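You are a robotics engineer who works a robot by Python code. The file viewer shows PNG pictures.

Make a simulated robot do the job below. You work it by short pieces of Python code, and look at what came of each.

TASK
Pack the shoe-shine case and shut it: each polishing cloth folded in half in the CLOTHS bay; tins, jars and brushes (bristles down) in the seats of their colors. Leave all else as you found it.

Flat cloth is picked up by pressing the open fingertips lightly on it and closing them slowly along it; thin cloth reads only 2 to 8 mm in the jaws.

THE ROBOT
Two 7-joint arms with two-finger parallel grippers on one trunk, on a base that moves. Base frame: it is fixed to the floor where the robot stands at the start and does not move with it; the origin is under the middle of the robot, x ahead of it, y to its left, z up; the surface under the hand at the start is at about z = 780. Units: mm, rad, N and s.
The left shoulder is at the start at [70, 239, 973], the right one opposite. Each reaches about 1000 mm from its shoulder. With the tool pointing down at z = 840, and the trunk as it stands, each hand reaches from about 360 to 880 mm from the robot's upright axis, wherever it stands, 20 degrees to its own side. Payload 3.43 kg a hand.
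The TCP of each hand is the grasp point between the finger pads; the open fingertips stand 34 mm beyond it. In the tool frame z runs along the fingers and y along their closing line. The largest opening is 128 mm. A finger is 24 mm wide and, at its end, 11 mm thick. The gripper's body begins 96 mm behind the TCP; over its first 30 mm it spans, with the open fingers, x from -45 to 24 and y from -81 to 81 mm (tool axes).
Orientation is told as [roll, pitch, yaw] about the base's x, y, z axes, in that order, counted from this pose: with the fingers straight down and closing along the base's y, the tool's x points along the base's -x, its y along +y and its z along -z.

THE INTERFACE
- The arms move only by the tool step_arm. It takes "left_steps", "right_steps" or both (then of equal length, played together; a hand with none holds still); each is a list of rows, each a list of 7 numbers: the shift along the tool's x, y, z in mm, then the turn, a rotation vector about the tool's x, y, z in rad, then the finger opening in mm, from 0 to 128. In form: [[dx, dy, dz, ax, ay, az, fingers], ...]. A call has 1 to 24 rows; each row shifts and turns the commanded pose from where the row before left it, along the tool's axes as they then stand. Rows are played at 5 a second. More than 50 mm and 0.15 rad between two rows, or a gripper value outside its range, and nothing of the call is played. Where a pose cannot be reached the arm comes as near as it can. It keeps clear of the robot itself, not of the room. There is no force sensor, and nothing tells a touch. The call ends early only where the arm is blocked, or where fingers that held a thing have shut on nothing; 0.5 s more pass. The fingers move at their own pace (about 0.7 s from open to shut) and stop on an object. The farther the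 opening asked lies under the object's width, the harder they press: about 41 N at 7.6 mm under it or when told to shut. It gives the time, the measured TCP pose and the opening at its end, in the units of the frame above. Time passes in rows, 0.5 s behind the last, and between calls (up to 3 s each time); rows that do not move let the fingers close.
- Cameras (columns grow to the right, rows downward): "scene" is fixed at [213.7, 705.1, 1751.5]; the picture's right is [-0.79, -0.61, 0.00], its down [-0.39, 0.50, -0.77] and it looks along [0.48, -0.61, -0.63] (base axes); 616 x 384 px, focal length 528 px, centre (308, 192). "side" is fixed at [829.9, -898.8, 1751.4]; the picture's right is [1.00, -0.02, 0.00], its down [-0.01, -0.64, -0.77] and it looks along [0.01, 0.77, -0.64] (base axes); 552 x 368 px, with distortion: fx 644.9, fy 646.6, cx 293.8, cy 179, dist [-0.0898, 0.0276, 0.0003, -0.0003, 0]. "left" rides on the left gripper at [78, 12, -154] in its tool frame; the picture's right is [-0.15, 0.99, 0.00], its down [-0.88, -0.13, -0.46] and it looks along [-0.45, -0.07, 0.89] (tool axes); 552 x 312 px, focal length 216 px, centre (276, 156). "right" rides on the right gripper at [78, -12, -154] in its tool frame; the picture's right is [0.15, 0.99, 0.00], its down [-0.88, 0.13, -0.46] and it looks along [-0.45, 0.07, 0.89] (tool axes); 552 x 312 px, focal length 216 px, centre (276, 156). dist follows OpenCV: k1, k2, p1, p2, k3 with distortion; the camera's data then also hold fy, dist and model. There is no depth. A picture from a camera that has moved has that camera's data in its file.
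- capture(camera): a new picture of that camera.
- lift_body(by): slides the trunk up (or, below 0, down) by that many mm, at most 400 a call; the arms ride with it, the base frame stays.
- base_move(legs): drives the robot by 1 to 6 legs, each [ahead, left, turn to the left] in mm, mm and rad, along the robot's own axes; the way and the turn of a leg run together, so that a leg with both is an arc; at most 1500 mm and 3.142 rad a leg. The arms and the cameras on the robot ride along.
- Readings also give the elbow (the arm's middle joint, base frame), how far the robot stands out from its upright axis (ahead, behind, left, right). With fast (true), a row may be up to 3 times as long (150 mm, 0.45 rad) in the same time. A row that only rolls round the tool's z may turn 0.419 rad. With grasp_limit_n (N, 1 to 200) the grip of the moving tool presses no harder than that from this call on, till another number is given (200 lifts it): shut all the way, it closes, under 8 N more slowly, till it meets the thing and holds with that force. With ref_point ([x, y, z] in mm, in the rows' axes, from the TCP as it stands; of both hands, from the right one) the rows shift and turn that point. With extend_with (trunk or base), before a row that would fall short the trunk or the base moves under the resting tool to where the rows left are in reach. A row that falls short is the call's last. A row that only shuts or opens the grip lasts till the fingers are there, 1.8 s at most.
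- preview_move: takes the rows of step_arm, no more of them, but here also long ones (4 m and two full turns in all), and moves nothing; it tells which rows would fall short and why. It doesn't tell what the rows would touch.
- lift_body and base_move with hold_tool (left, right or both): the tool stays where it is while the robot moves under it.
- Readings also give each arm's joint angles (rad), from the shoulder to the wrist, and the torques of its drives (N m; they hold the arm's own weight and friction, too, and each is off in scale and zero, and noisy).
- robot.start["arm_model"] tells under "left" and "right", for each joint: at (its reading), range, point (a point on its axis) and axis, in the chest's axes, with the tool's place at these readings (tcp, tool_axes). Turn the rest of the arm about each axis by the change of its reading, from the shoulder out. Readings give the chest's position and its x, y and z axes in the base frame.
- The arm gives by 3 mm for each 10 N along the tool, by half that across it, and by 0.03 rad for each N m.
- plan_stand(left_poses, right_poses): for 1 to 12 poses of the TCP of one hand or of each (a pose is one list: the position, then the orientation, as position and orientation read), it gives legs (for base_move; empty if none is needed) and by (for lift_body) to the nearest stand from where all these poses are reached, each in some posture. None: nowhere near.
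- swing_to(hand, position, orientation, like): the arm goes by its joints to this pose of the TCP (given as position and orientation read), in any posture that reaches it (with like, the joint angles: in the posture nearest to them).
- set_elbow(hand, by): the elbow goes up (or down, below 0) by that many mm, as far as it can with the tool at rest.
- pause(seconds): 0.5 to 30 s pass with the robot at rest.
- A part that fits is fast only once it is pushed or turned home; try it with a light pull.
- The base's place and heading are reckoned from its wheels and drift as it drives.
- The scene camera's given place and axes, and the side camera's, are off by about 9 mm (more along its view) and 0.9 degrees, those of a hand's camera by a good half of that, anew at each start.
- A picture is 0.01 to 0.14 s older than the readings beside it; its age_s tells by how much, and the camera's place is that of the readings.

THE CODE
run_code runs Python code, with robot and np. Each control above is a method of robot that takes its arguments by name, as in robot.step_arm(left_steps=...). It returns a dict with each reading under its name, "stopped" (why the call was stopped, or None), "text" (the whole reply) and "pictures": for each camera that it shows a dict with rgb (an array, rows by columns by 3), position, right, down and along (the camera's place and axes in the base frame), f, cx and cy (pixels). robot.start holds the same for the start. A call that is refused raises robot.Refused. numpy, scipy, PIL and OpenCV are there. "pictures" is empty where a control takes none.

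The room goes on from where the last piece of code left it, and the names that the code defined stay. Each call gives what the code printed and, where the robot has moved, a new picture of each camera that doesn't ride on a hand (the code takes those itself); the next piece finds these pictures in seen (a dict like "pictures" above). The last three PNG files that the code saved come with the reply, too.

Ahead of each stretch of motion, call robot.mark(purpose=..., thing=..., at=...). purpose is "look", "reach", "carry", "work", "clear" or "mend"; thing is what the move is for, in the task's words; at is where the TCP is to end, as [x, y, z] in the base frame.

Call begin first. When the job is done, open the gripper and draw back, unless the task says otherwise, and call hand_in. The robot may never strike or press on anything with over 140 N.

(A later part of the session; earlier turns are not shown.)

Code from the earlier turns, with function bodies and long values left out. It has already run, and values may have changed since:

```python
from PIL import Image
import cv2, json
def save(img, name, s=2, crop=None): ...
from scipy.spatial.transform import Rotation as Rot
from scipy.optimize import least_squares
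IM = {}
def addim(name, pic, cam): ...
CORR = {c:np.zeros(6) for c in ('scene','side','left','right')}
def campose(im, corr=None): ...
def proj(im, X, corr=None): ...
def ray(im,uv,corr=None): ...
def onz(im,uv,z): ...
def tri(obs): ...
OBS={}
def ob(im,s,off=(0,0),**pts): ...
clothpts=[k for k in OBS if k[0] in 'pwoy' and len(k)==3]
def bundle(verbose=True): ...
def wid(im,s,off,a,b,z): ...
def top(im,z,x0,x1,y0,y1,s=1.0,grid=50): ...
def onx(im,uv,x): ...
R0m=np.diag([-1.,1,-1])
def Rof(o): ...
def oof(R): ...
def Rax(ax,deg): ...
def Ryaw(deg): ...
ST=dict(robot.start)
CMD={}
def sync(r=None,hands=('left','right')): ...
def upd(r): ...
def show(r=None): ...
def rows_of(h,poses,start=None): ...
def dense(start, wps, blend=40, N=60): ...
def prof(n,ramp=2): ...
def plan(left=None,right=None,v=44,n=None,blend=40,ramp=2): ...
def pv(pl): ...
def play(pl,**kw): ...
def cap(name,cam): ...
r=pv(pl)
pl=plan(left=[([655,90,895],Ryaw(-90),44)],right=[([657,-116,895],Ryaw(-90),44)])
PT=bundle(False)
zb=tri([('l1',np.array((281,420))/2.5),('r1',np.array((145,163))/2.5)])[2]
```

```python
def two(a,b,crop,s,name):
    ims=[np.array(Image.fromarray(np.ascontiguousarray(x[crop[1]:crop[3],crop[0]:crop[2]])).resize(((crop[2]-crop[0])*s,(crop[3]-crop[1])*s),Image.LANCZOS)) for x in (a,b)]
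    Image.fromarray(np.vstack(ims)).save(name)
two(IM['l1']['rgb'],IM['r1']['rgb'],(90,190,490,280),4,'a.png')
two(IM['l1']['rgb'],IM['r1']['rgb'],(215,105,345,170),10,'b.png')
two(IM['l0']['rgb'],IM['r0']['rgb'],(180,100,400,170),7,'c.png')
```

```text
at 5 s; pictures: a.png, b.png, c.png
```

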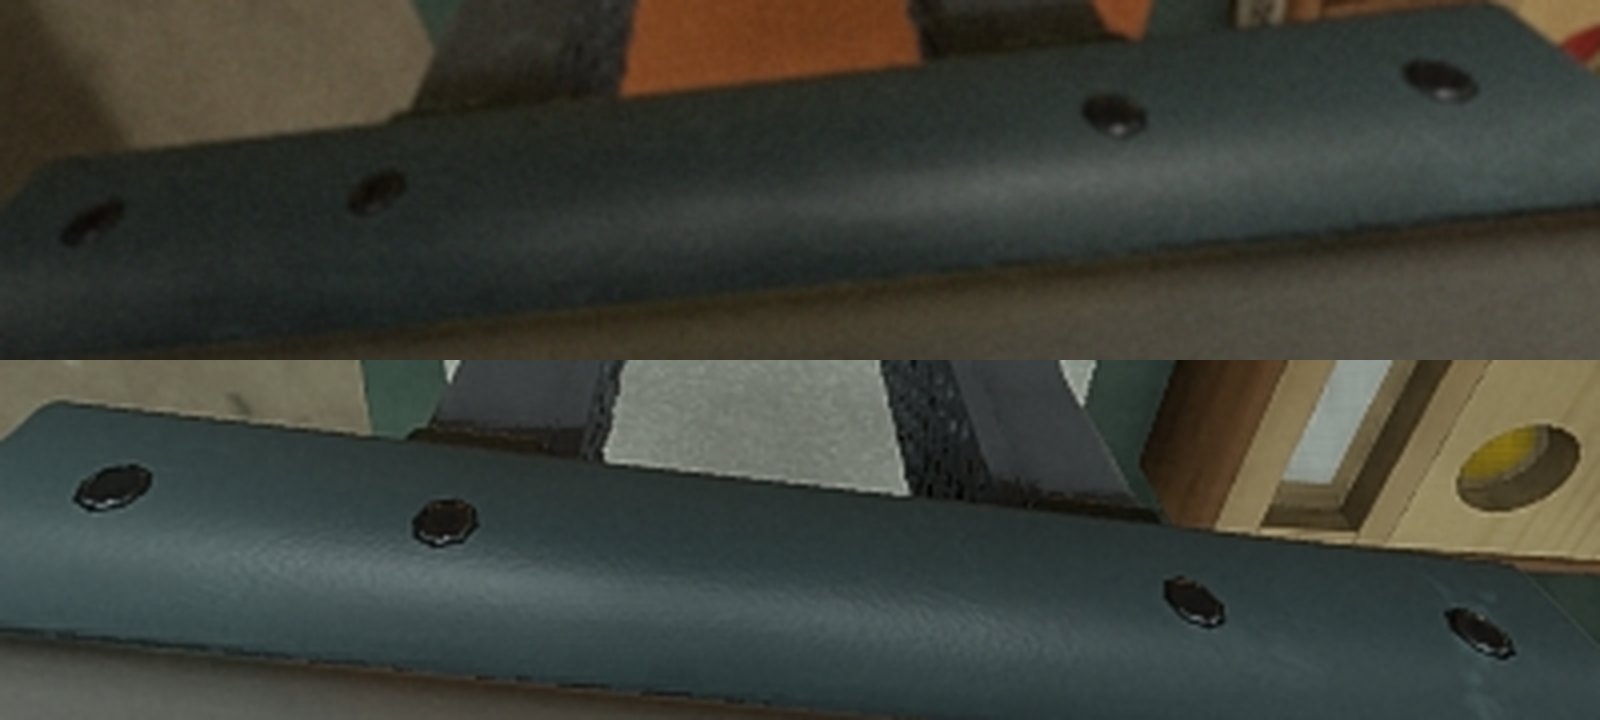

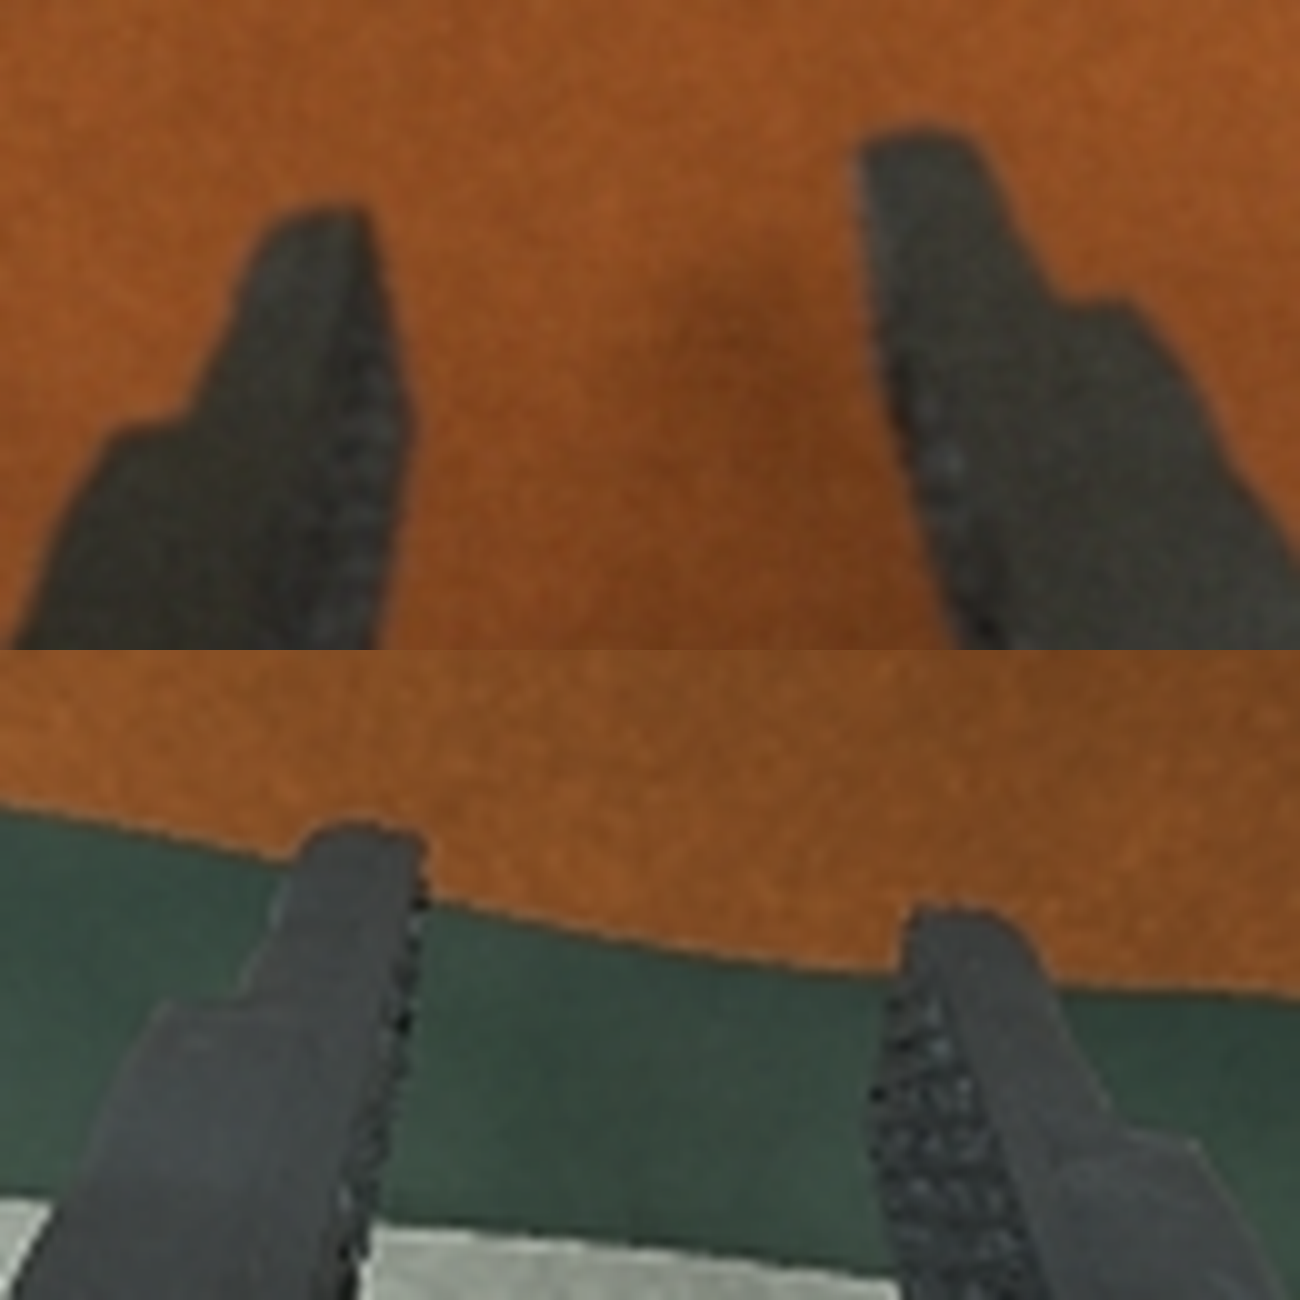

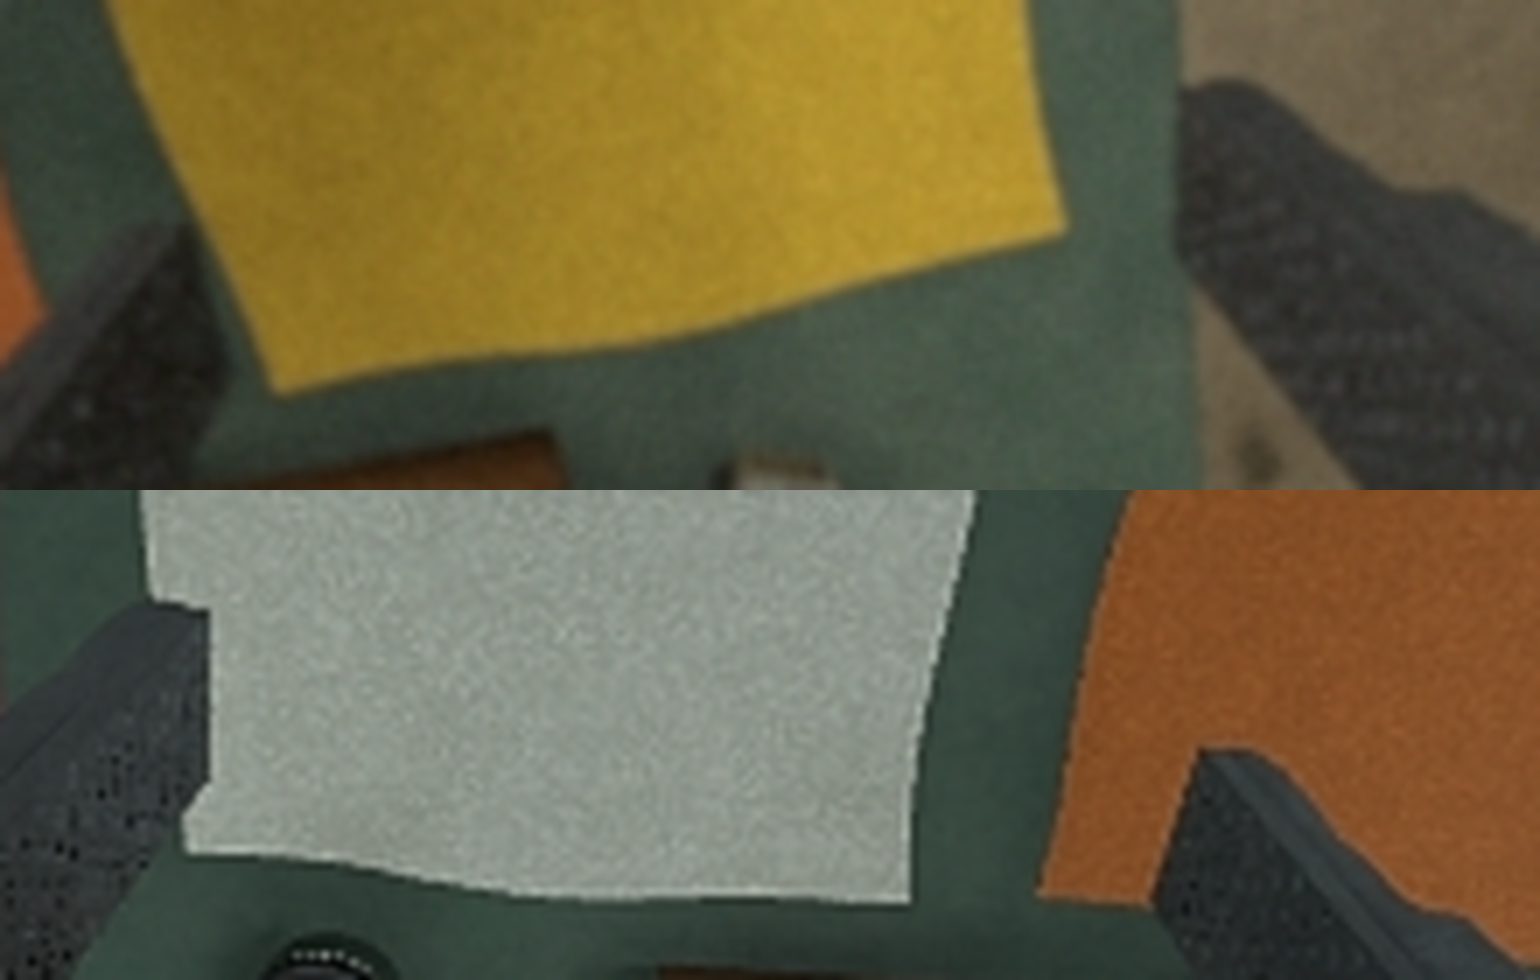

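```python
TOOLPOSE={'l0':(np.array(robot.start['left_position']),Rof(robot.start['left_orientation'])),'r0':(np.array(robot.start['right_position']),Rof(robot.start['right_orientation'])),
 'l1':(np.array(ST['left_position']),Rof(ST['left_orientation'])),'r1':(np.array(ST['right_position']),Rof(ST['right_orientation']))}
NOM={}
for h,ims in(('left',['l0','l1']),('right',['r0','r1'])):
    acc=[]
    for im in ims:
        p,R=TOOLPOSE[im]; d=IM[im]
        acc.append(np.stack([R.T@(d['position']-p),R.T@d['right'],R.T@d['down'],R.T@d['along']]))
    a=np.mean(acc,0); print(h,np.round(acc[0],3).tolist(),np.round(acc[1],3).tolist())
    NOM[h]=dict(position=a[0],right=a[1],down=a[2],along=a[3],f=215.7,cx=276.,cy=156.,cam=h)
def px(uv,s,off): return np.array(uv)/s+np.array(off)
SCR={'left':[px(u,4,(90,190)) for u in [(92,223),(376,191),(1114,115),(1440,80)]],'right':[px(u,4,(90,190)) for u in [(113,127),(445,162),(1194,241),(1481,273)]]}
TIP=[('left',43,1,-1,px((366,205),10,(215,105))),('left',43,1,1,px((860,143),10,(215,105))),('left',43,-1,-1,px((417,418),10,(215,105))),
('right',43,1,-1,px((428,188),10,(215,105))),('right',43,1,1,px((908,255),10,(215,105))),('right',43,-1,1,px((872,460),10,(215,105))),
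('left',128,1,-1,px((190,215),7,(180,100))),('left',128,-1,-1,px((230,365),7,(180,100))),('left',128,1,1,px((1182,92),7,(180,100))),('left',128,-1,1,px((1177,260),7,(180,100))),
('right',128,1,-1,px((210,120),7,(180,100))),('right',128,-1,-1,px((210,295),7,(180,100))),('right',128,1,1,px((1200,260),7,(180,100))),('right',128,-1,1,px((1152,410),7,(180,100)))]
ob('sc1',5,(140,130),hBlack=(600,360),hRed=(690,403),cNL=(407,901),iFL=(499,372),bayFRb=(491,432),bayFLb=(139,724),bayFL=(97,697),bayNL=(405,886),yFR=(588,872),oFL=(661,789))
ob('si0',5,(250,120),bayFL=(538,222),bayNL=(112,250),bayFLb=(533,286))
ob('r1',6,(380,40),sbNL=(583,240),sbFL=(793,256),sbFR=(510,766),sbNR=(334,755),swNL=(312,797),swFL=(488,809),swFR=(299,1158),swNR=(149,1148),iFR=(866,1212))
OBS['iNR']['r1']=px((81,1156),6,(380,40)); OBS['iNL']['r1']=px((510,195),6,(380,40))
ZT=781
def bundle(verbose=True):
    global ZT,TP
    names=[k for k,o in OBS.items() if len({im[:2] if im[0]=='s' else im for im in o})>1 or k in clothpts]
    cams=['scene','side','left','right']
    X0=[tri(list(OBS[k].items())) if len(OBS[k])>1 else onz(*list(OBS[k].items())[0],782) for k in names]
    sig={'scene':[7,7,11,.011,.011,.011],'side':[7,7,11,.011,.011,.011],'left':[3.5,3.5,5,.006,.006,.006],'right':[3.5,3.5,5,.006,.006,.006]}
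    def f(v):
        corr={c:v[6*i:6*i+6] for i,c in enumerate(cams)}
        zt=v[24]; t=v[25:32]; X=v[32:].reshape(-1,3); r=[]
        for c in cams: r+=list(corr[c]/np.array(sig[c]))
        r.append((zt-781)/3)
        sx,sz,y1,y2,a,tz,dl=t
        r+=[(sx-24)/1.5,(a-11)/1.5,(tz-33.5)/0.7,dl/0.7]
        for h in SCR: r+=list(((proj(NOM[h],[[sx,-y2,sz],[sx,-y1,sz],[sx,y1,sz],[sx,y2,sz]],corr)-np.array(SCR[h]))/0.4).ravel())
        for h,w,sa,sy,uv in TIP: r+=list((proj(NOM[h],[sa*a,sy*(w/2+dl),tz],corr)-uv)/(0.6 if sa>0 else 1.2))
        byim={}
        for j,k in enumerate(names):
            for im,uv in OBS[k].items(): byim.setdefault(im,[]).append((j,uv))
            if k in clothpts: r.append((X[j,2]-zt-1)/0.7)
        for im,l in byim.items():
            r+=list(((proj(im,X[[j for j,_ in l]],corr)-np.array([uv for _,uv in l]))/0.45).ravel())
        return np.array(r)
    v0=np.concatenate([np.concatenate([CORR[c] for c in cams]),[781],[24,-105,30,55,11,34,0],np.ravel(X0)])
    s=least_squares(f,v0,loss='soft_l1',x_scale='jac')
    for i,c in enumerate(cams): CORR[c]=s.x[6*i:6*i+6].copy(); print(c,CORR[c][:3],np.degrees(CORR[c][3:]).round(2).tolist())
    ZT=s.x[24]; TP=s.x[25:32]; print('zt',ZT,'tool',TP, 'tool res',s.fun[25:25+4+16+28].round(1))
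    X=s.x[32:].reshape(-1,3)
    out={}
    for k,x in zip(names,X):
        out[k]=x
        if verbose: print(k,x,[round(float(np.linalg.norm(proj(im,x)-uv)),1) for im,uv in OBS[k].items()])
    return out
PT=bundle()
```

```text
left [[78.384, 11.256, -153.144], [-0.145, 0.989, 0.0], [-0.881, -0.129, -0.456], [-0.451, -0.066, 0.89]] [[77.224, 10.73, -153.1], [-0.145, 0.99, 0.0], [-0.88, -0.128, -0.457], [-0.452, -0.066, 0.89]]
right [[78.306, -12.1, -152.944], [0.148, 0.989, 0.0], [-0.88, 0.132, -0.456], [-0.451, 0.067, 0.89]] [[76.903, -12.248, -152.931], [0.149, 0.989, 0.0], [-0.88, 0.132, -0.457], [-0.452, 0.068, 0.89]]
scene [10.6  6.7 -8. ] [0.09, -0.55, -0.3]
side [-0.1  2.7 11.1] [-0.11, 0.12, 0.34]
left [-3.   4.4 -0.5] [-0.27, 0.47, -0.35]
right [-2.1  1.7  0.4] [0.24, -0.41, 0.27]
zt 780.8303004029738 tool [  23.3 -105.6   29.5   53.8   11.4   33.5    1. ] tool res [-0.5  0.3  0.   1.5  0.1 -1.4 -0.4  0.3 -0.1 -0.1  0.5  0.6 -0.  -0.   0.3  0.2  0.1  0.5 -0.2 -0.5  0.8  0.3 -0.  -0.2 -0.2  0.9 -0.5  0.   1.1  0.1 -0.5
  1.4  0.1  1.6  0.8  1.  -1.  -0.4 -0.2 -0.6  0.1  0.3 -0.  -1.2  0.  -0.6 -0.1 -0.2]
pFR [ 826.6 -733.9  781.7] [0.5, 0.2]
pNR [ 574.9 -736.7  781.8] [0.1, 0.1]
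pNL [ 567.6 -488.3  782. ] [0.9, 0.3]
pFL [ 817.6 -486.3  781.8] [0.0]
wFR [ 811.5 -428.9  781.9] [0.2, 0.2]
wNR [ 560.1 -442.5  781.9] [0.2, 0.1]
wNL [ 544.5 -194.3  781.7] [0.1, 0.3, 0.1, 0.2]
wFL [ 796.  -180.5  781.7] [0.2, 0.4, 0.5, 0.2, 0.2]
oFR [ 787.  -136.4  782.5] [0.8, 0.2, 0.1, 0.3, 0.7]
oNR [ 534.6 -136.4  781.7] [0.3, 0.1, 0.7, 0.1, 0.4]
oNL [531.7 112.2 781.4] [0.6, 0.9, 0.3]
oFL [783.7 113.6 781.8] [0.1, 1.1, 0.4, 0.3]
yNR [524.3 153.8 781.9] [0.4, 0.4, 0.6]
yFR [775.8 172.1 782.3] [0.3, 0.1, 0.2, 0.1, 0.2]
yFL [755.  420.6 781.5] [0.2, 0.2, 0.2]
cNL [801.8 256.3 823.7] [1.2, 1.4, 0.4]
cFL [1008.3  269.9  823.3] [0.4, 0.4]
cNR [ 833.4 -261.4  824.9] [0.2, 0.3, 0.6, 0.4]
cFR [1041.6 -246.7  823.6] [0.1, 0.2]
iNL [826.2 -38.7 824.4] [0.1, 0.8, 0.1]
iFL [1020.7  -25.3  823.4] [0.0, 0.1]
iNR [ 839.9 -254.1  824.4] [0.1, 0.4, 0.3, 0.2, 0.8]
iFR [1034.  -242.9  824.7] [0.2, 0.3, 0.0]
hRed [921.3 -70.4 823.1] [0.2, 0.2, 0.2, 0.5]
hBlack [984.1 -66.5 823.6] [0.0, 0.1]
hBlue [ 926.4 -140.1  823.6] [0.2, 0.2, 0.3, 0.3]
hBrown [ 988.3 -135.9  823. ] [0.0, 0.1]
hYel [ 930.7 -210.2  823.6] [0.1, 0.2, 0.1, 0.0]
hGreen [ 992.7 -205.9  823.4] [0.1, 0.2, 0.1]
knob [1100.5   15.2 1050. ] [0.3, 0.4]
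lidTRin [1088.2 -245.2 1029.6] [0.0, 0.0]
lidTRout [1135.6 -241.8 1020.3] [0.1, 0.3]
lblTL [1090.5  115.6  945.8] [0.4, 0.5]
lblBL [1078.8  116.8  898.5] [0.4, 0.5]
lblTR [1103.9  -84.8  945.2] [0.1, 0.2]
bwNL [826.3 345.5 811.6] [0.4, 0.0, 0.5]
bwFL [914.5 317.2 813.3] [0.2, 0.2, 0.4]
bwFR [904.1 287.5 813.9] [0.1, 0.5, 0.9]
bwNR [816.1 315.  812.2] [0.1, 0.7, 1.0]
sbNL [842.  -43.6 824.3] [0.0, 0.5, 0.1]
sbFL [877.6 -41.1 824.1] [0.3, 0.2, 0.8, 0.0]
sbFR [ 882.6 -138.1  824.7] [0.2, 0.5, 0.4, 0.2]
sbNR [ 847.7 -141.   824.3] [0.5, 0.2]
swNL [ 848.9 -151.3  823.1] [0.3, 0.6, 0.3]
swFL [ 884.4 -148.9  823.7] [0.5, 0.4, 0.7, 0.1, 0.3]
swFR [ 890.4 -245.7  824.4] [0.2, 0.2, 0.3, 0.6, 0.3]
swNR [ 855.  -247.9  824.2] [0.3, 0.5, 0.6, 0.3, 0.3]
lidTLin [1054.5  271.6 1030.1] [1.1, 1.2]
lidTLout [1099.7  276.7 1022.3] [0.1, 0.1]
tGreen [1003.  -476.4  805.8] [0.4, 0.3]
tBlack [ 861.1 -375.4  809.2] [0.5, 0.4]
jYel [ 995.8 -302.3  828.3] [0.5, 0.4]
cNLb [801.3 256.1 782.3] [0.0, 0.0]
cNRb [ 833.8 -262.   782.4] [0.2, 0.1]
bayFLb [998.6 248.8 797.2] [0.6, 0.5]
bayFL [1002.1  263.   824.6] [0.2, 0.2]
bayNL [807.8 249.9 823.6] [0.6, 0.7]
at 5 s; pictures: none, as the robot has not moved
```

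```python
pl=plan(left=[([659,89,860],Ryaw(-89.3),44),([659,89,813.5],Ryaw(-89.3),44)],right=[([662,-115,860],Ryaw(-89.3),44),([662,-115,813.5],Ryaw(-89.3),44)],v=22,ramp=3)
print([round(p[0][2],1) for p in pl['left']])
play(pl); show()
save(cap('l2','left'),'l.png',2.5); save(cap('r2','right'),'r.png',2.5)
```

```text
[np.float64(888.2), np.float64(874.7), np.float64(854.4), np.float64(833.9), np.float64(820.3), np.float64(813.5)]
t 6.3 stopped None base [2.0, 0.7, -0.004] chest [4.1, 0.1, 973.3]
  left [657.6, 88.9, 815.7] [  0.1   0.  -89.6] w 42.9 dev [-1.4 -0.1  2.2] q [1.951, 0.351, -1.965, 1.499, 1.948, -1.353, -0.527] tau [27.41, -0.05, 11.14, -3.47, 0.19, -0.06, 0.08] elb [458.0, 358.0, 1115.0]
  right [661.0, -115.0, 815.6] [  0.1   0.1 -89.4] w 43.2 dev [-1.   0.   2.1] q [2.091, 0.325, -2.217, 1.513, -1.018, 1.189, -0.665] tau [26.63, -0.11, 7.47, -5.38, -0.11, -0.06, -0.02] elb [439.0, -352.0, 1162.0]
at 6 s; pictures: scene, side, l.png, r.png
```

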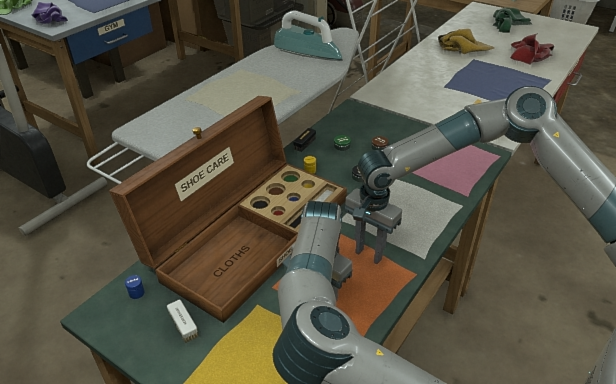

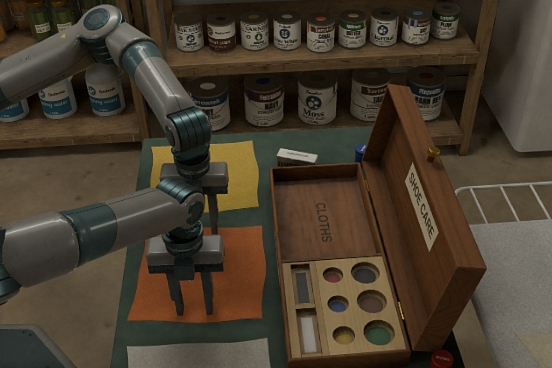

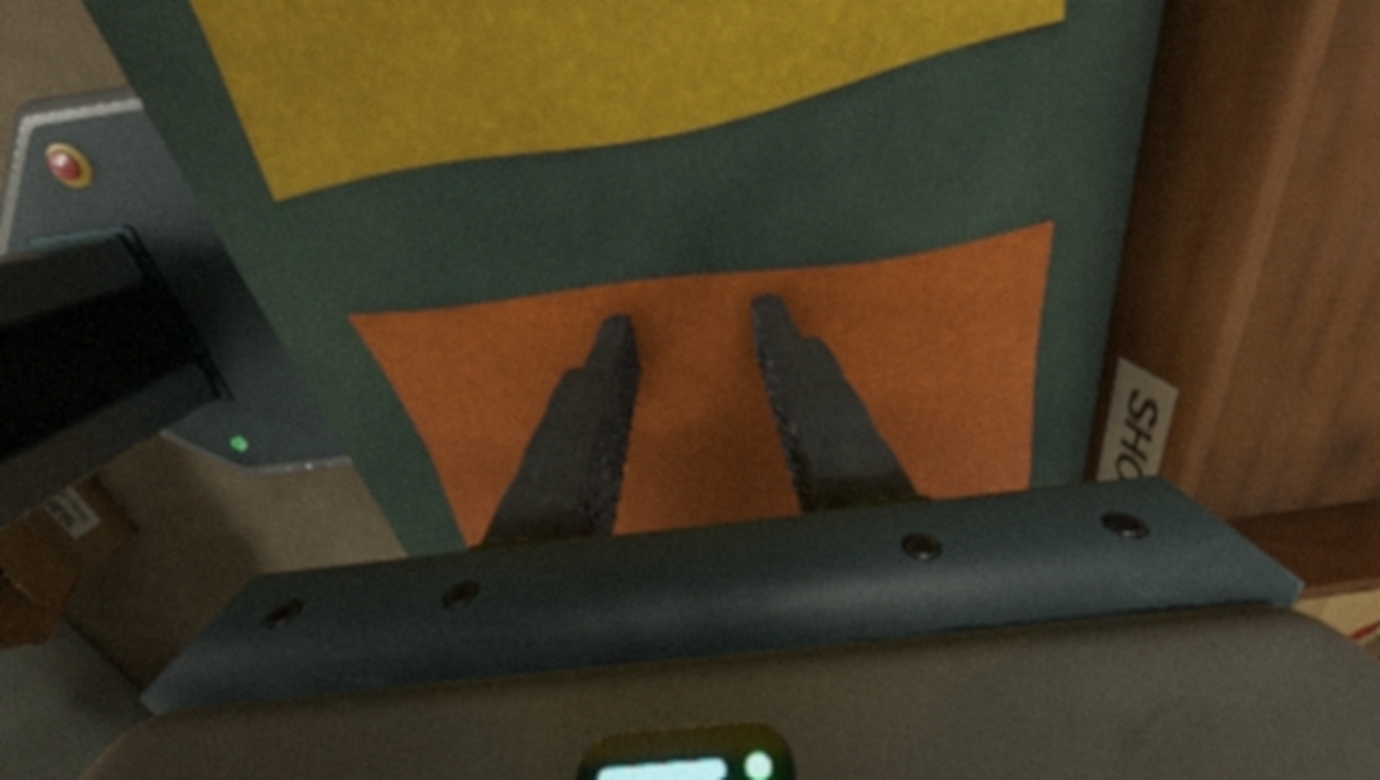

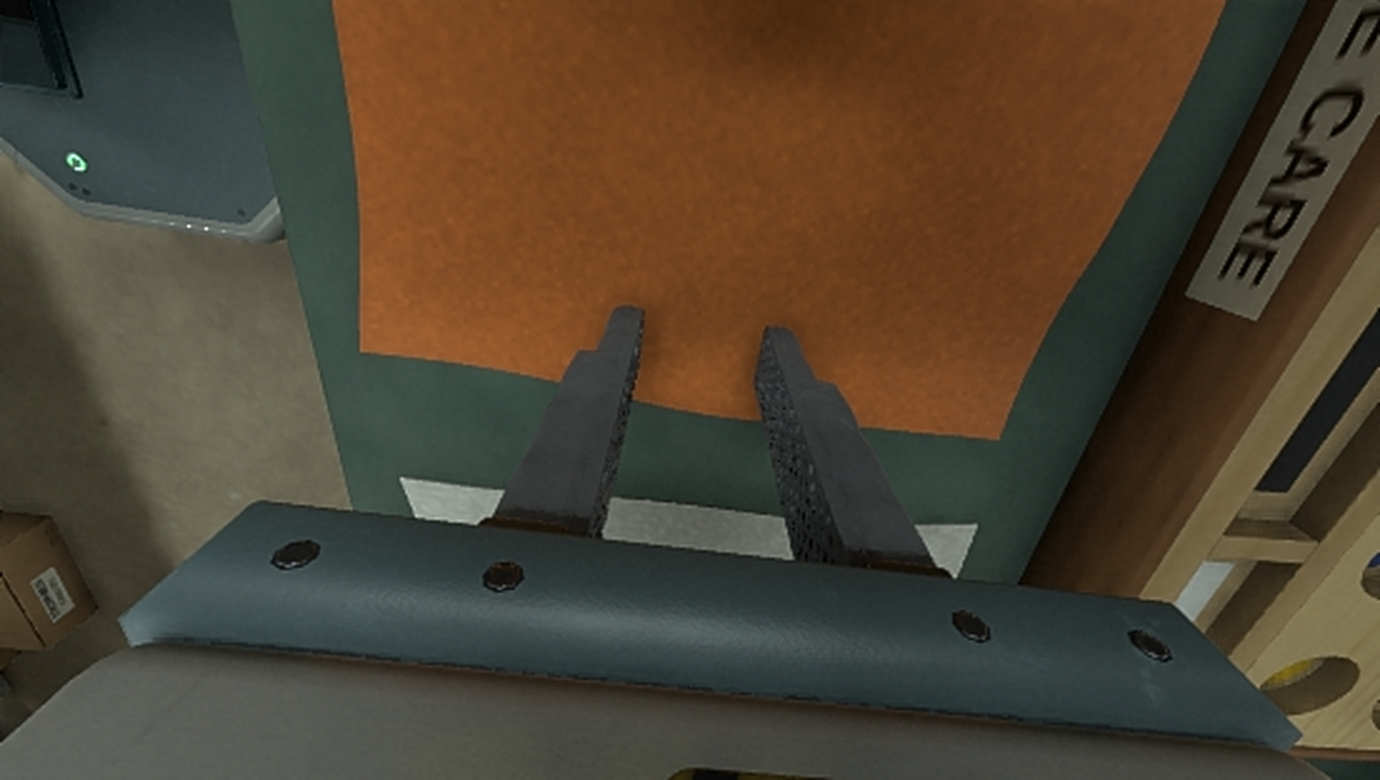

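```python
def grip(hands,ws,**kw):
    return play({h:[(CMD[h][0],CMD[h][1],w) for w in ws] for h in hands},**kw)
ob('l2',2.5,oNL=(349,315),oFL=(1053,221),yNR=(276,202),yFR=(1064,20))
ob('r2',2.5,oNR=(360,351),oFR=(1000,439),wNL=(399,477),wFL=(978,523))
grip(['left','right'],[38,32,26,20,14,7,0]); show()
save(cap('l3','left'),'l.png',2.5); save(cap('r3','right'),'r.png',2.5)
```

```text
t 8.0 stopped None base [2.0, 0.7, -0.004] chest [4.0, -0.1, 973.2]
  left [657.9, 88.0, 815.8] [  0.3  -0.2 -89.2] w 1.9 dev [-1.1 -1.   2.3] q [1.951, 0.353, -1.963, 1.503, 1.946, -1.347, -0.518] tau [27.24, 0.65, 9.01, -3.1, -0.21, -0.36, 0.18] elb [458.0, 359.0, 1115.0]
  right [661.2, -114.1, 815.8] [  0.1   0.5 -89.3] w 2.2 dev [-0.8  0.9  2.3] q [2.089, 0.328, -2.213, 1.513, -1.016, 1.187, -0.668] tau [26.26, 1.29, 7.2, -4.02, -0.22, 0.2, -0.02] elb [439.0, -353.0, 1162.0]
at 8 s; pictures: scene, side, l.png, r.png
```

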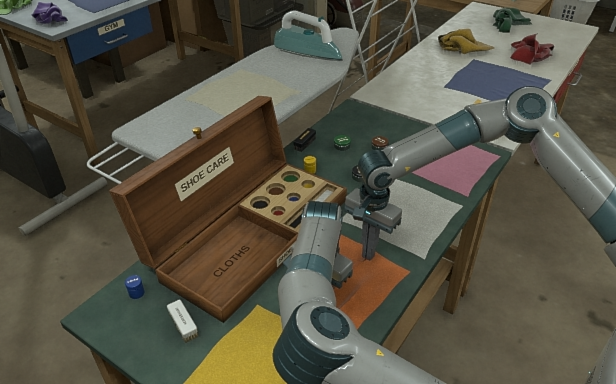

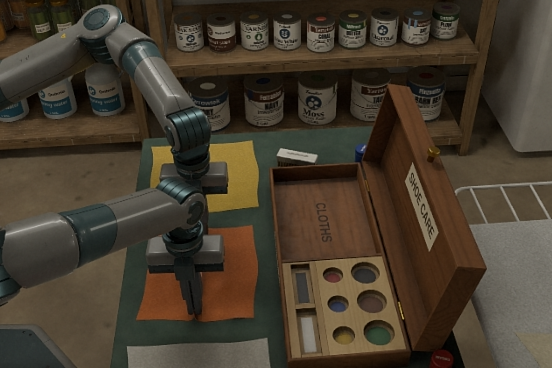

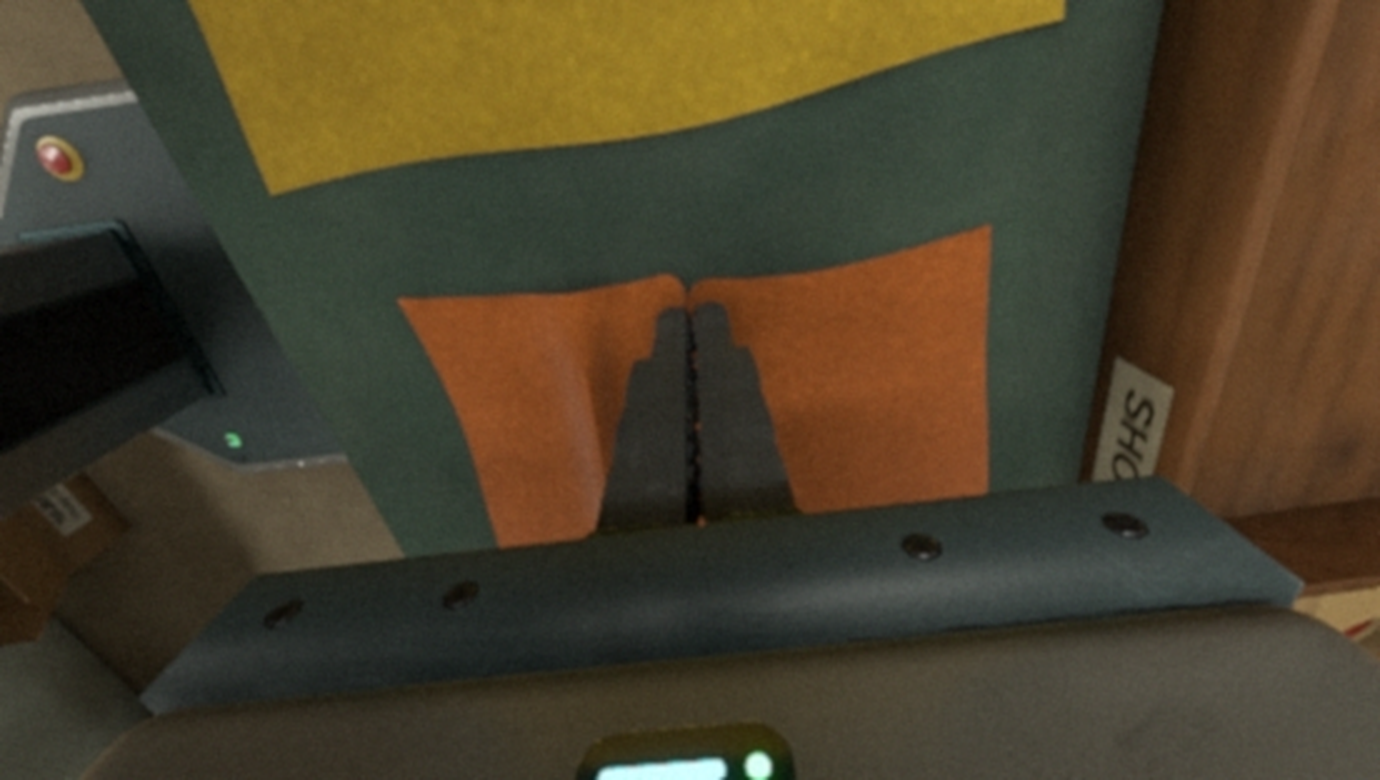

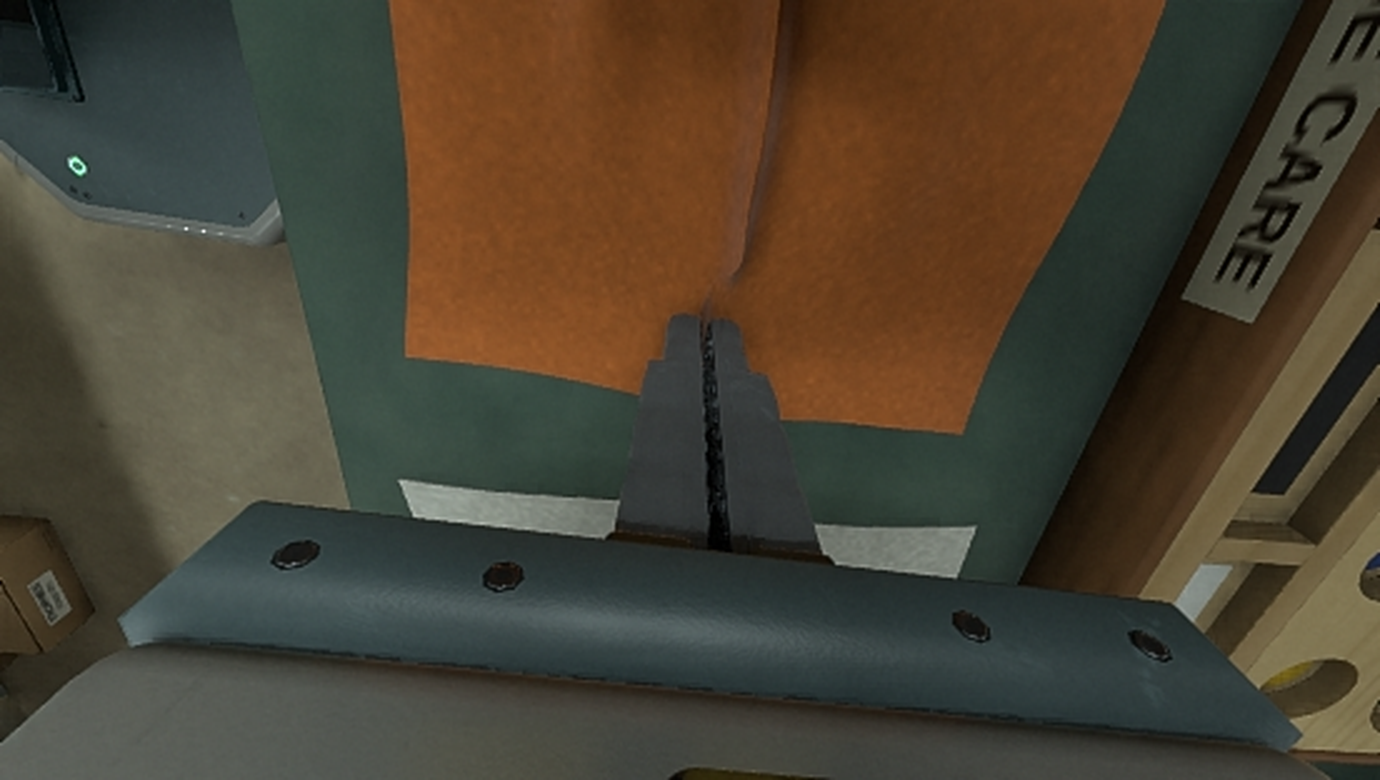

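```python
robot.mark(purpose='carry',thing='orange polishing cloth',at=[659,88,990])
pl=plan(left=[([659,87.5,990],Ryaw(-89.3),0)],right=[([662,-113.5,990],Ryaw(-89.3),0)],v=30,ramp=2)
play(pl); show()
save(cap('l4','left'),'l.png',2.5); save(cap('r4','right'),'r.png',2.5)
save(robot.capture(camera='side')['pictures']['side']['rgb'],'a.png',4,(80,100,330,330))
```

```text
t 10.2 stopped None base [2.0, 0.7, -0.004] chest [4.6, 0.0, 972.4]
  left [657.6, 87.1, 990.7] [  0.2  -0.2 -89.2] w 1.9 dev [-1.4 -0.4  0.7] q [2.14, 0.305, -1.852, 1.288, 2.11, -1.632, -0.634] tau [29.35, -0.5, 10.44, -4.7, 0.01, -0.15, 0.32] elb [427.0, 338.0, 1191.0]
  right [661.0, -114.1, 990.9] [  0.    0.4 -89.3] w 2.2 dev [-1.  -0.6  0.9] q [2.267, 0.298, -2.107, 1.299, -0.859, 1.506, -0.789] tau [28.05, 1.81, 7.48, -6.21, -0.14, 0.09, 0.0] elb [401.0, -339.0, 1228.0]
at 11 s; pictures: scene, side, l.png, r.png, a.png
```

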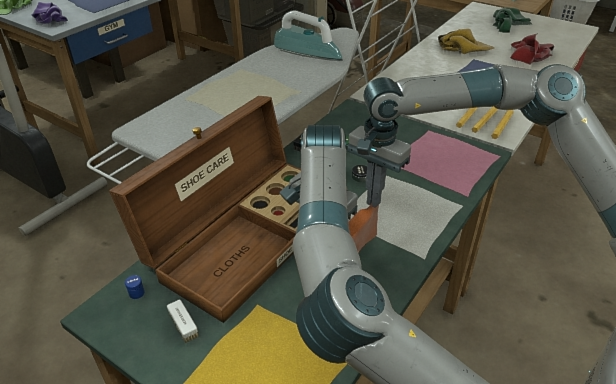

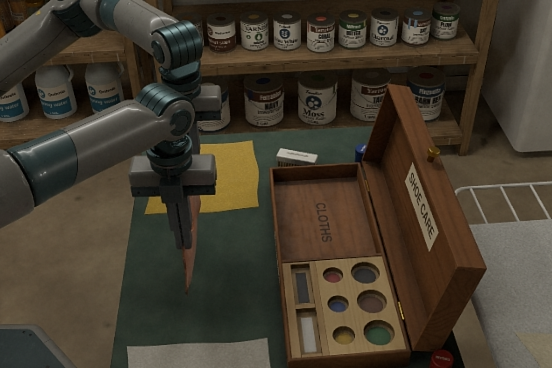

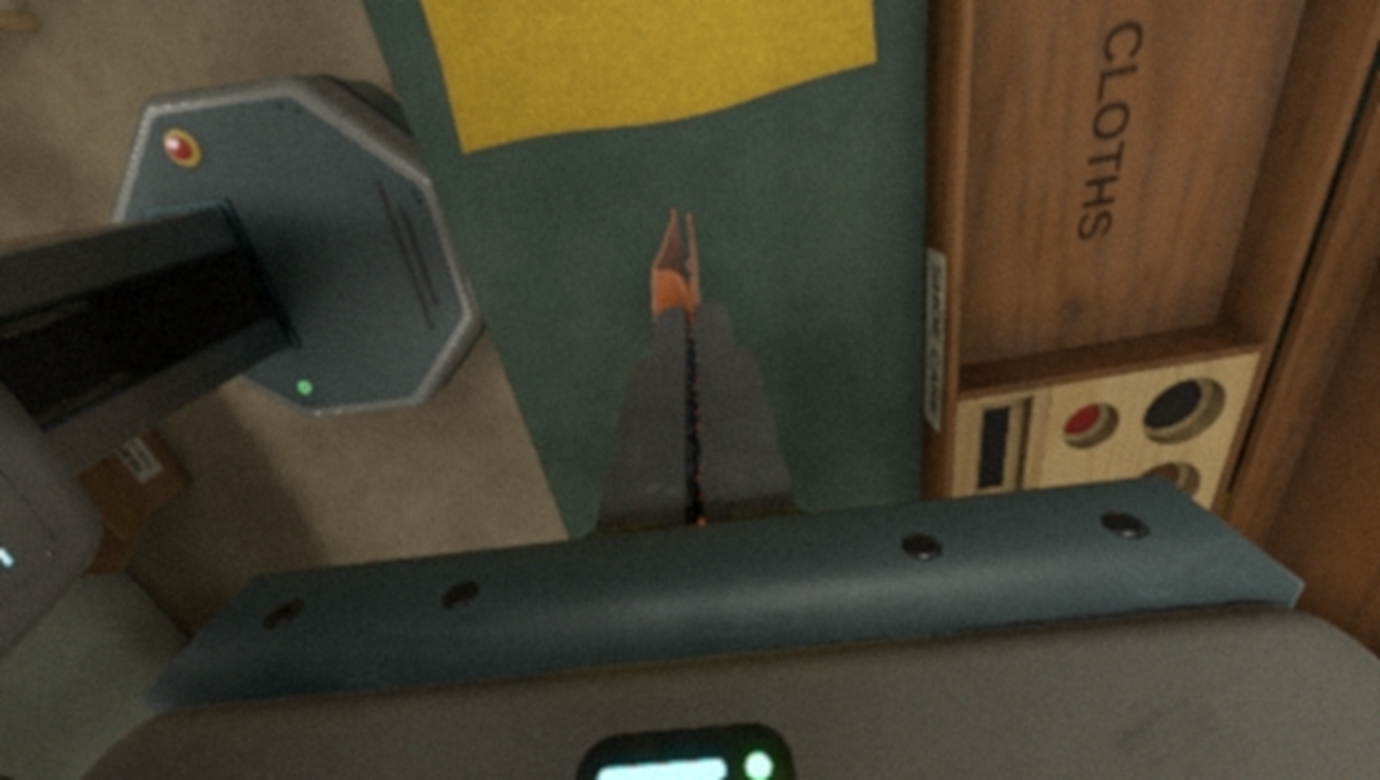

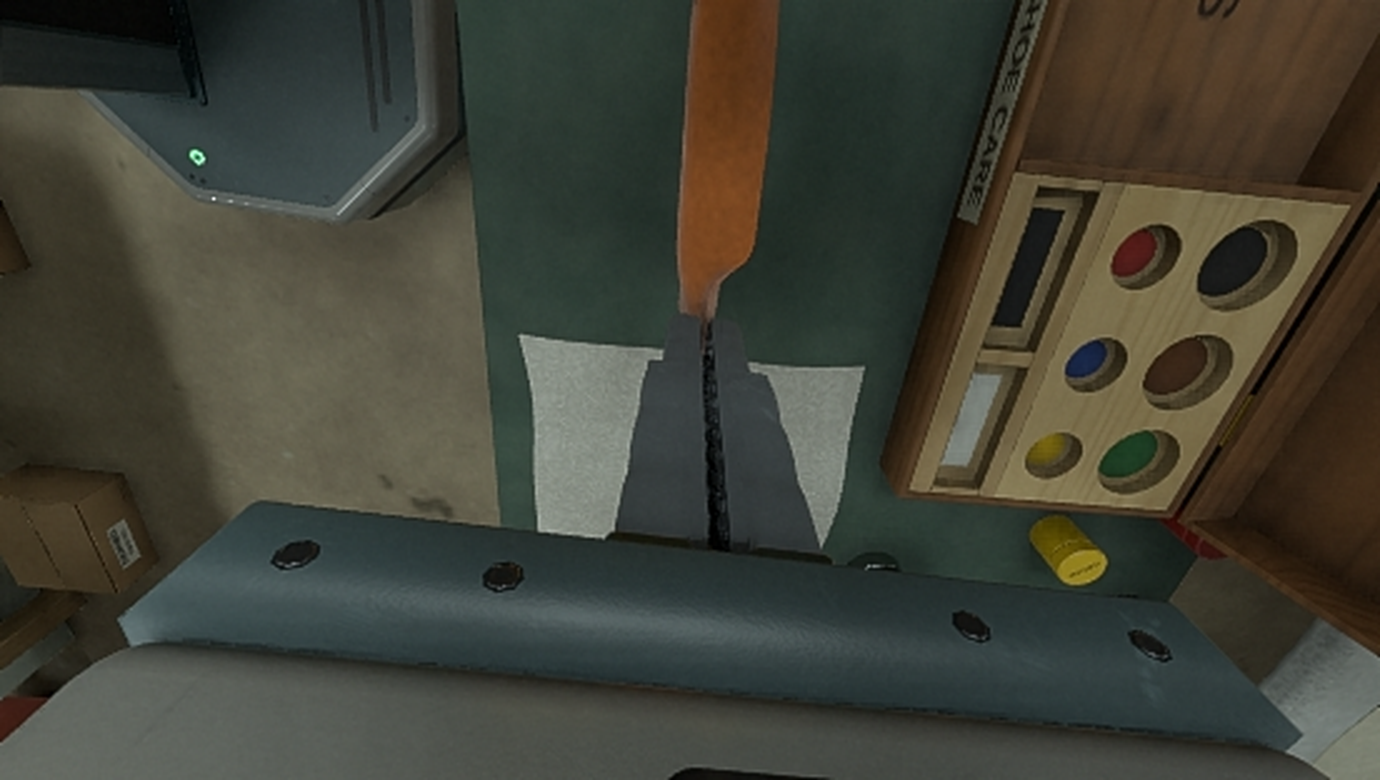

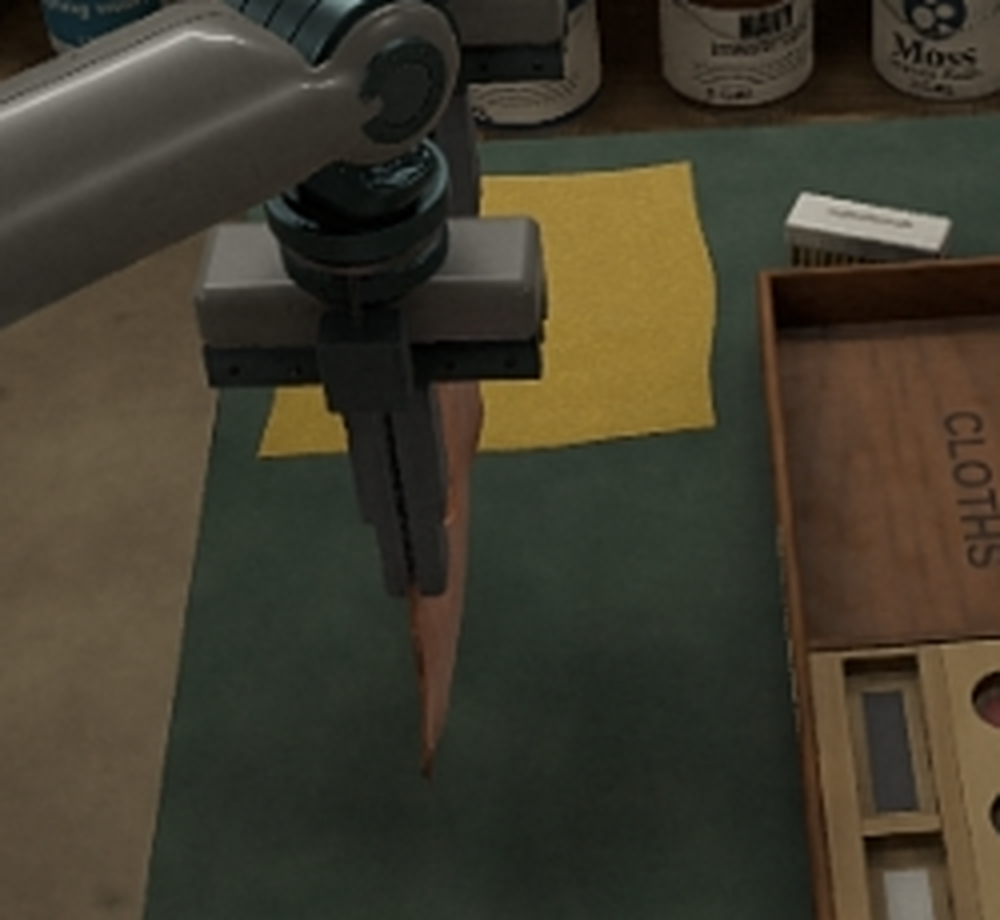

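```python
addim('si4',seen['side'],'side')
ob('l4',2.5,letO=(1110,112),bayFRb=(1216,326),yNR=(464,154),yFR=(877,62),hRed=(1089,425),hBlack=(1183,409),iFL=(1259,351),iNL=(958,402))
ob('l1',2.5,letO=(1277,131)); ob('sc1',5,(140,130),letO=(445,665)); ob('si0',5,(250,120),letO=(365,494))
ob('r4',2.5,wNL=(519,335),wFL=(865,367),hRed=(1146,256),hBlack=(1247,264),hBlue=(1095,364),hBrown=(1187,372),hYel=(1054,454),hGreen=(1139,461),iNL=(1014,173),iFL=(1350,207),jYel=(1085,568),cNRb=(880,466))
PT=bundle(False)
for k in ['letO','bayFRb','yNR','yFR','yFL','wNL','wFL','wNR','wFR','hRed','hBlue','hYel','hGreen','hBrown','hBlack','iNL','iFL','iNR','iFR','bayNL','bayFL','jYel']: print(k,PT[k],[round(float(np.linalg.norm(proj(im,PT[k])-uv)),1) for im,uv in OBS[k].items()])
def ony(im,uv,y):
    p,d=ray(im,uv); return p+d*(y-p[1])/d[1]
print('corner R',ony('si4',px((428,780),4,(80,100)),-136),'corner L',ony('l4',np.array((673,209))/2.5,112),ony('l4',np.array((690,213))/2.5,112))
YAWC=3.55
def tiltpose(tip,yaw,tilt):
    R=Rax([0,0,1],yaw)@Rax([0,1,0],-tilt)@Ryaw(-90)
    return np.array(tip,float)-34*R[:,2],R
def pair(c,z,yaw,tilt,half,g):
    v=Rax([0,0,1],yaw)[:,1]; c=np.array([c[0],c[1],z],float)
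    return (*tiltpose(c+half*v,yaw,tilt),g),(*tiltpose(c-half*v,yaw,tilt),g)
def pvw(seq,sh=(0,0)):
    d=np.array([sh[0],sh[1],0.])
    kw={h+'_steps':rows_of(h,[(s[i][0]-d,s[i][1],s[i][2]) for s in seq]) for i,h in enumerate(('left','right'))}
    print(sh,robot.preview_move(**kw)['text'])
for sh in [(190,40),(190,100),(170,20)]:
    pvw([pair((1000,118),905,YAWC,30,101,0),pair((880,111),805,YAWC,30,101,0),pair((780,200),900,4,10,101,44),pair((640,291),782,4.5,0,101,44),pair((640,291),960,4.5,0,101,44),pair((880,111),805,YAWC,30,101,0),pair((780,0),900,4,10,101,44),pair((678,-310),782,3.5,0,101,44),pair((678,-310),960,3.5,0,101,44)],sh)
save(IM['r4']['rgb'],'a.png',7,(340,55,552,245))
```

```text
scene [10.6  6.4 -8.9] [0.09, -0.55, -0.25]
side [-0.5  2.5  9.3] [-0.13, 0.17, 0.4]
left [-3.   4.3 -0.5] [-0.33, 0.48, -0.31]
right [-1.9  1.7  0.4] [0.26, -0.47, 0.29]
zt 780.5354945863669 tool [  23.5 -105.7   29.4   53.6   11.4   33.5    1. ] tool res [-0.4  0.3  0.   1.5  0.2 -1.  -0.3  0.5 -0.2 -0.2  0.5  0.4  0.1 -0.   0.2  0.1  0.   0.4 -0.1 -0.5  0.8  0.2 -0.1 -0.4 -0.2  0.9 -0.4  0.2  1.2  0.2 -0.4
  1.5  0.   1.5  0.7  0.9 -1.  -0.6 -0.2 -0.8  0.3  0.5  0.1 -1.1  0.1 -0.6 -0.  -0.2]
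letO [916.3 123.  788.2] [4.1, 3.1, 0.5, 0.6]
bayFRb [1036.4  -28.6  772.7] [1.0, 0.3]
yNR [524.4 153.5 781.6] [0.4, 0.7, 0.7, 0.0, 0.3]
yFR [776.4 171.7 782. ] [0.5, 0.0, 0.2, 0.4, 0.1, 0.3, 0.4]
yFL [755.8 420.6 781.1] [0.3, 0.3, 0.2]
wNL [ 544.2 -194.5  781.5] [0.1, 0.2, 0.1, 0.3, 0.3, 0.6]
wFL [ 796.5 -180.7  781.3] [0.2, 0.5, 0.4, 0.4, 0.5, 0.3, 0.6]
wNR [ 559.9 -442.8  781.6] [0.2, 0.1]
wFR [ 811.5 -429.5  781.6] [0.2, 0.2]
hRed [922.1 -70.6 822.5] [0.3, 0.2, 0.3, 0.5, 0.2, 0.6]
hBlue [ 926.8 -140.6  823. ] [0.2, 0.1, 0.2, 0.4, 0.2]
hYel [ 931.2 -210.6  822.9] [0.1, 0.1, 0.1, 0.2, 0.3]
hGreen [ 993.3 -206.5  822.8] [0.1, 0.3, 0.3, 0.3]
hBrown [ 988.8 -136.8  822.8] [0.1, 0.2, 0.1]
hBlack [984.9 -66.1 822.3] [0.1, 0.5, 0.3, 0.1]
iNL [826.5 -38.9 823.8] [0.2, 0.7, 0.2, 0.1, 0.5]
iFL [1021.5  -26.3  822.8] [0.2, 0.1, 0.5, 0.9]
iNR [ 840.  -254.6  824. ] [0.1, 0.4, 0.2, 0.2, 0.9]
iFR [1034.6 -243.6  824. ] [0.2, 0.4, 0.1]
bayNL [808.5 249.8 823.3] [0.6, 0.6]
bayFL [1003.1  262.7  824.3] [0.2, 0.2]
jYel [ 996.7 -302.5  829.2] [0.2, 0.8, 0.3]
corner R [ 654.6 -136.   850.5] corner L [650.1 112.  828.3] [659.6 112.  848.4]
(190, 40) every row is in reach
(190, 100) left hand would fall short: row 8, 9 (row 8: joint 2 at its end (1 is at the shoulder); short by 13.0 mm and 0.0 rad; no clear posture reaches the last pose from here; it does with the base -71.0 mm ahead and -71.0 to the left and the trunk moved by 150.0; it does with the tool turned by [-0.349, -0.384, 0.0] rad about the base axes; with extend_with the robot looks for a place from which the rows are in reach)
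(170, 20) every row is in reach
at 11 s; pictures: scene, side, a.png
```

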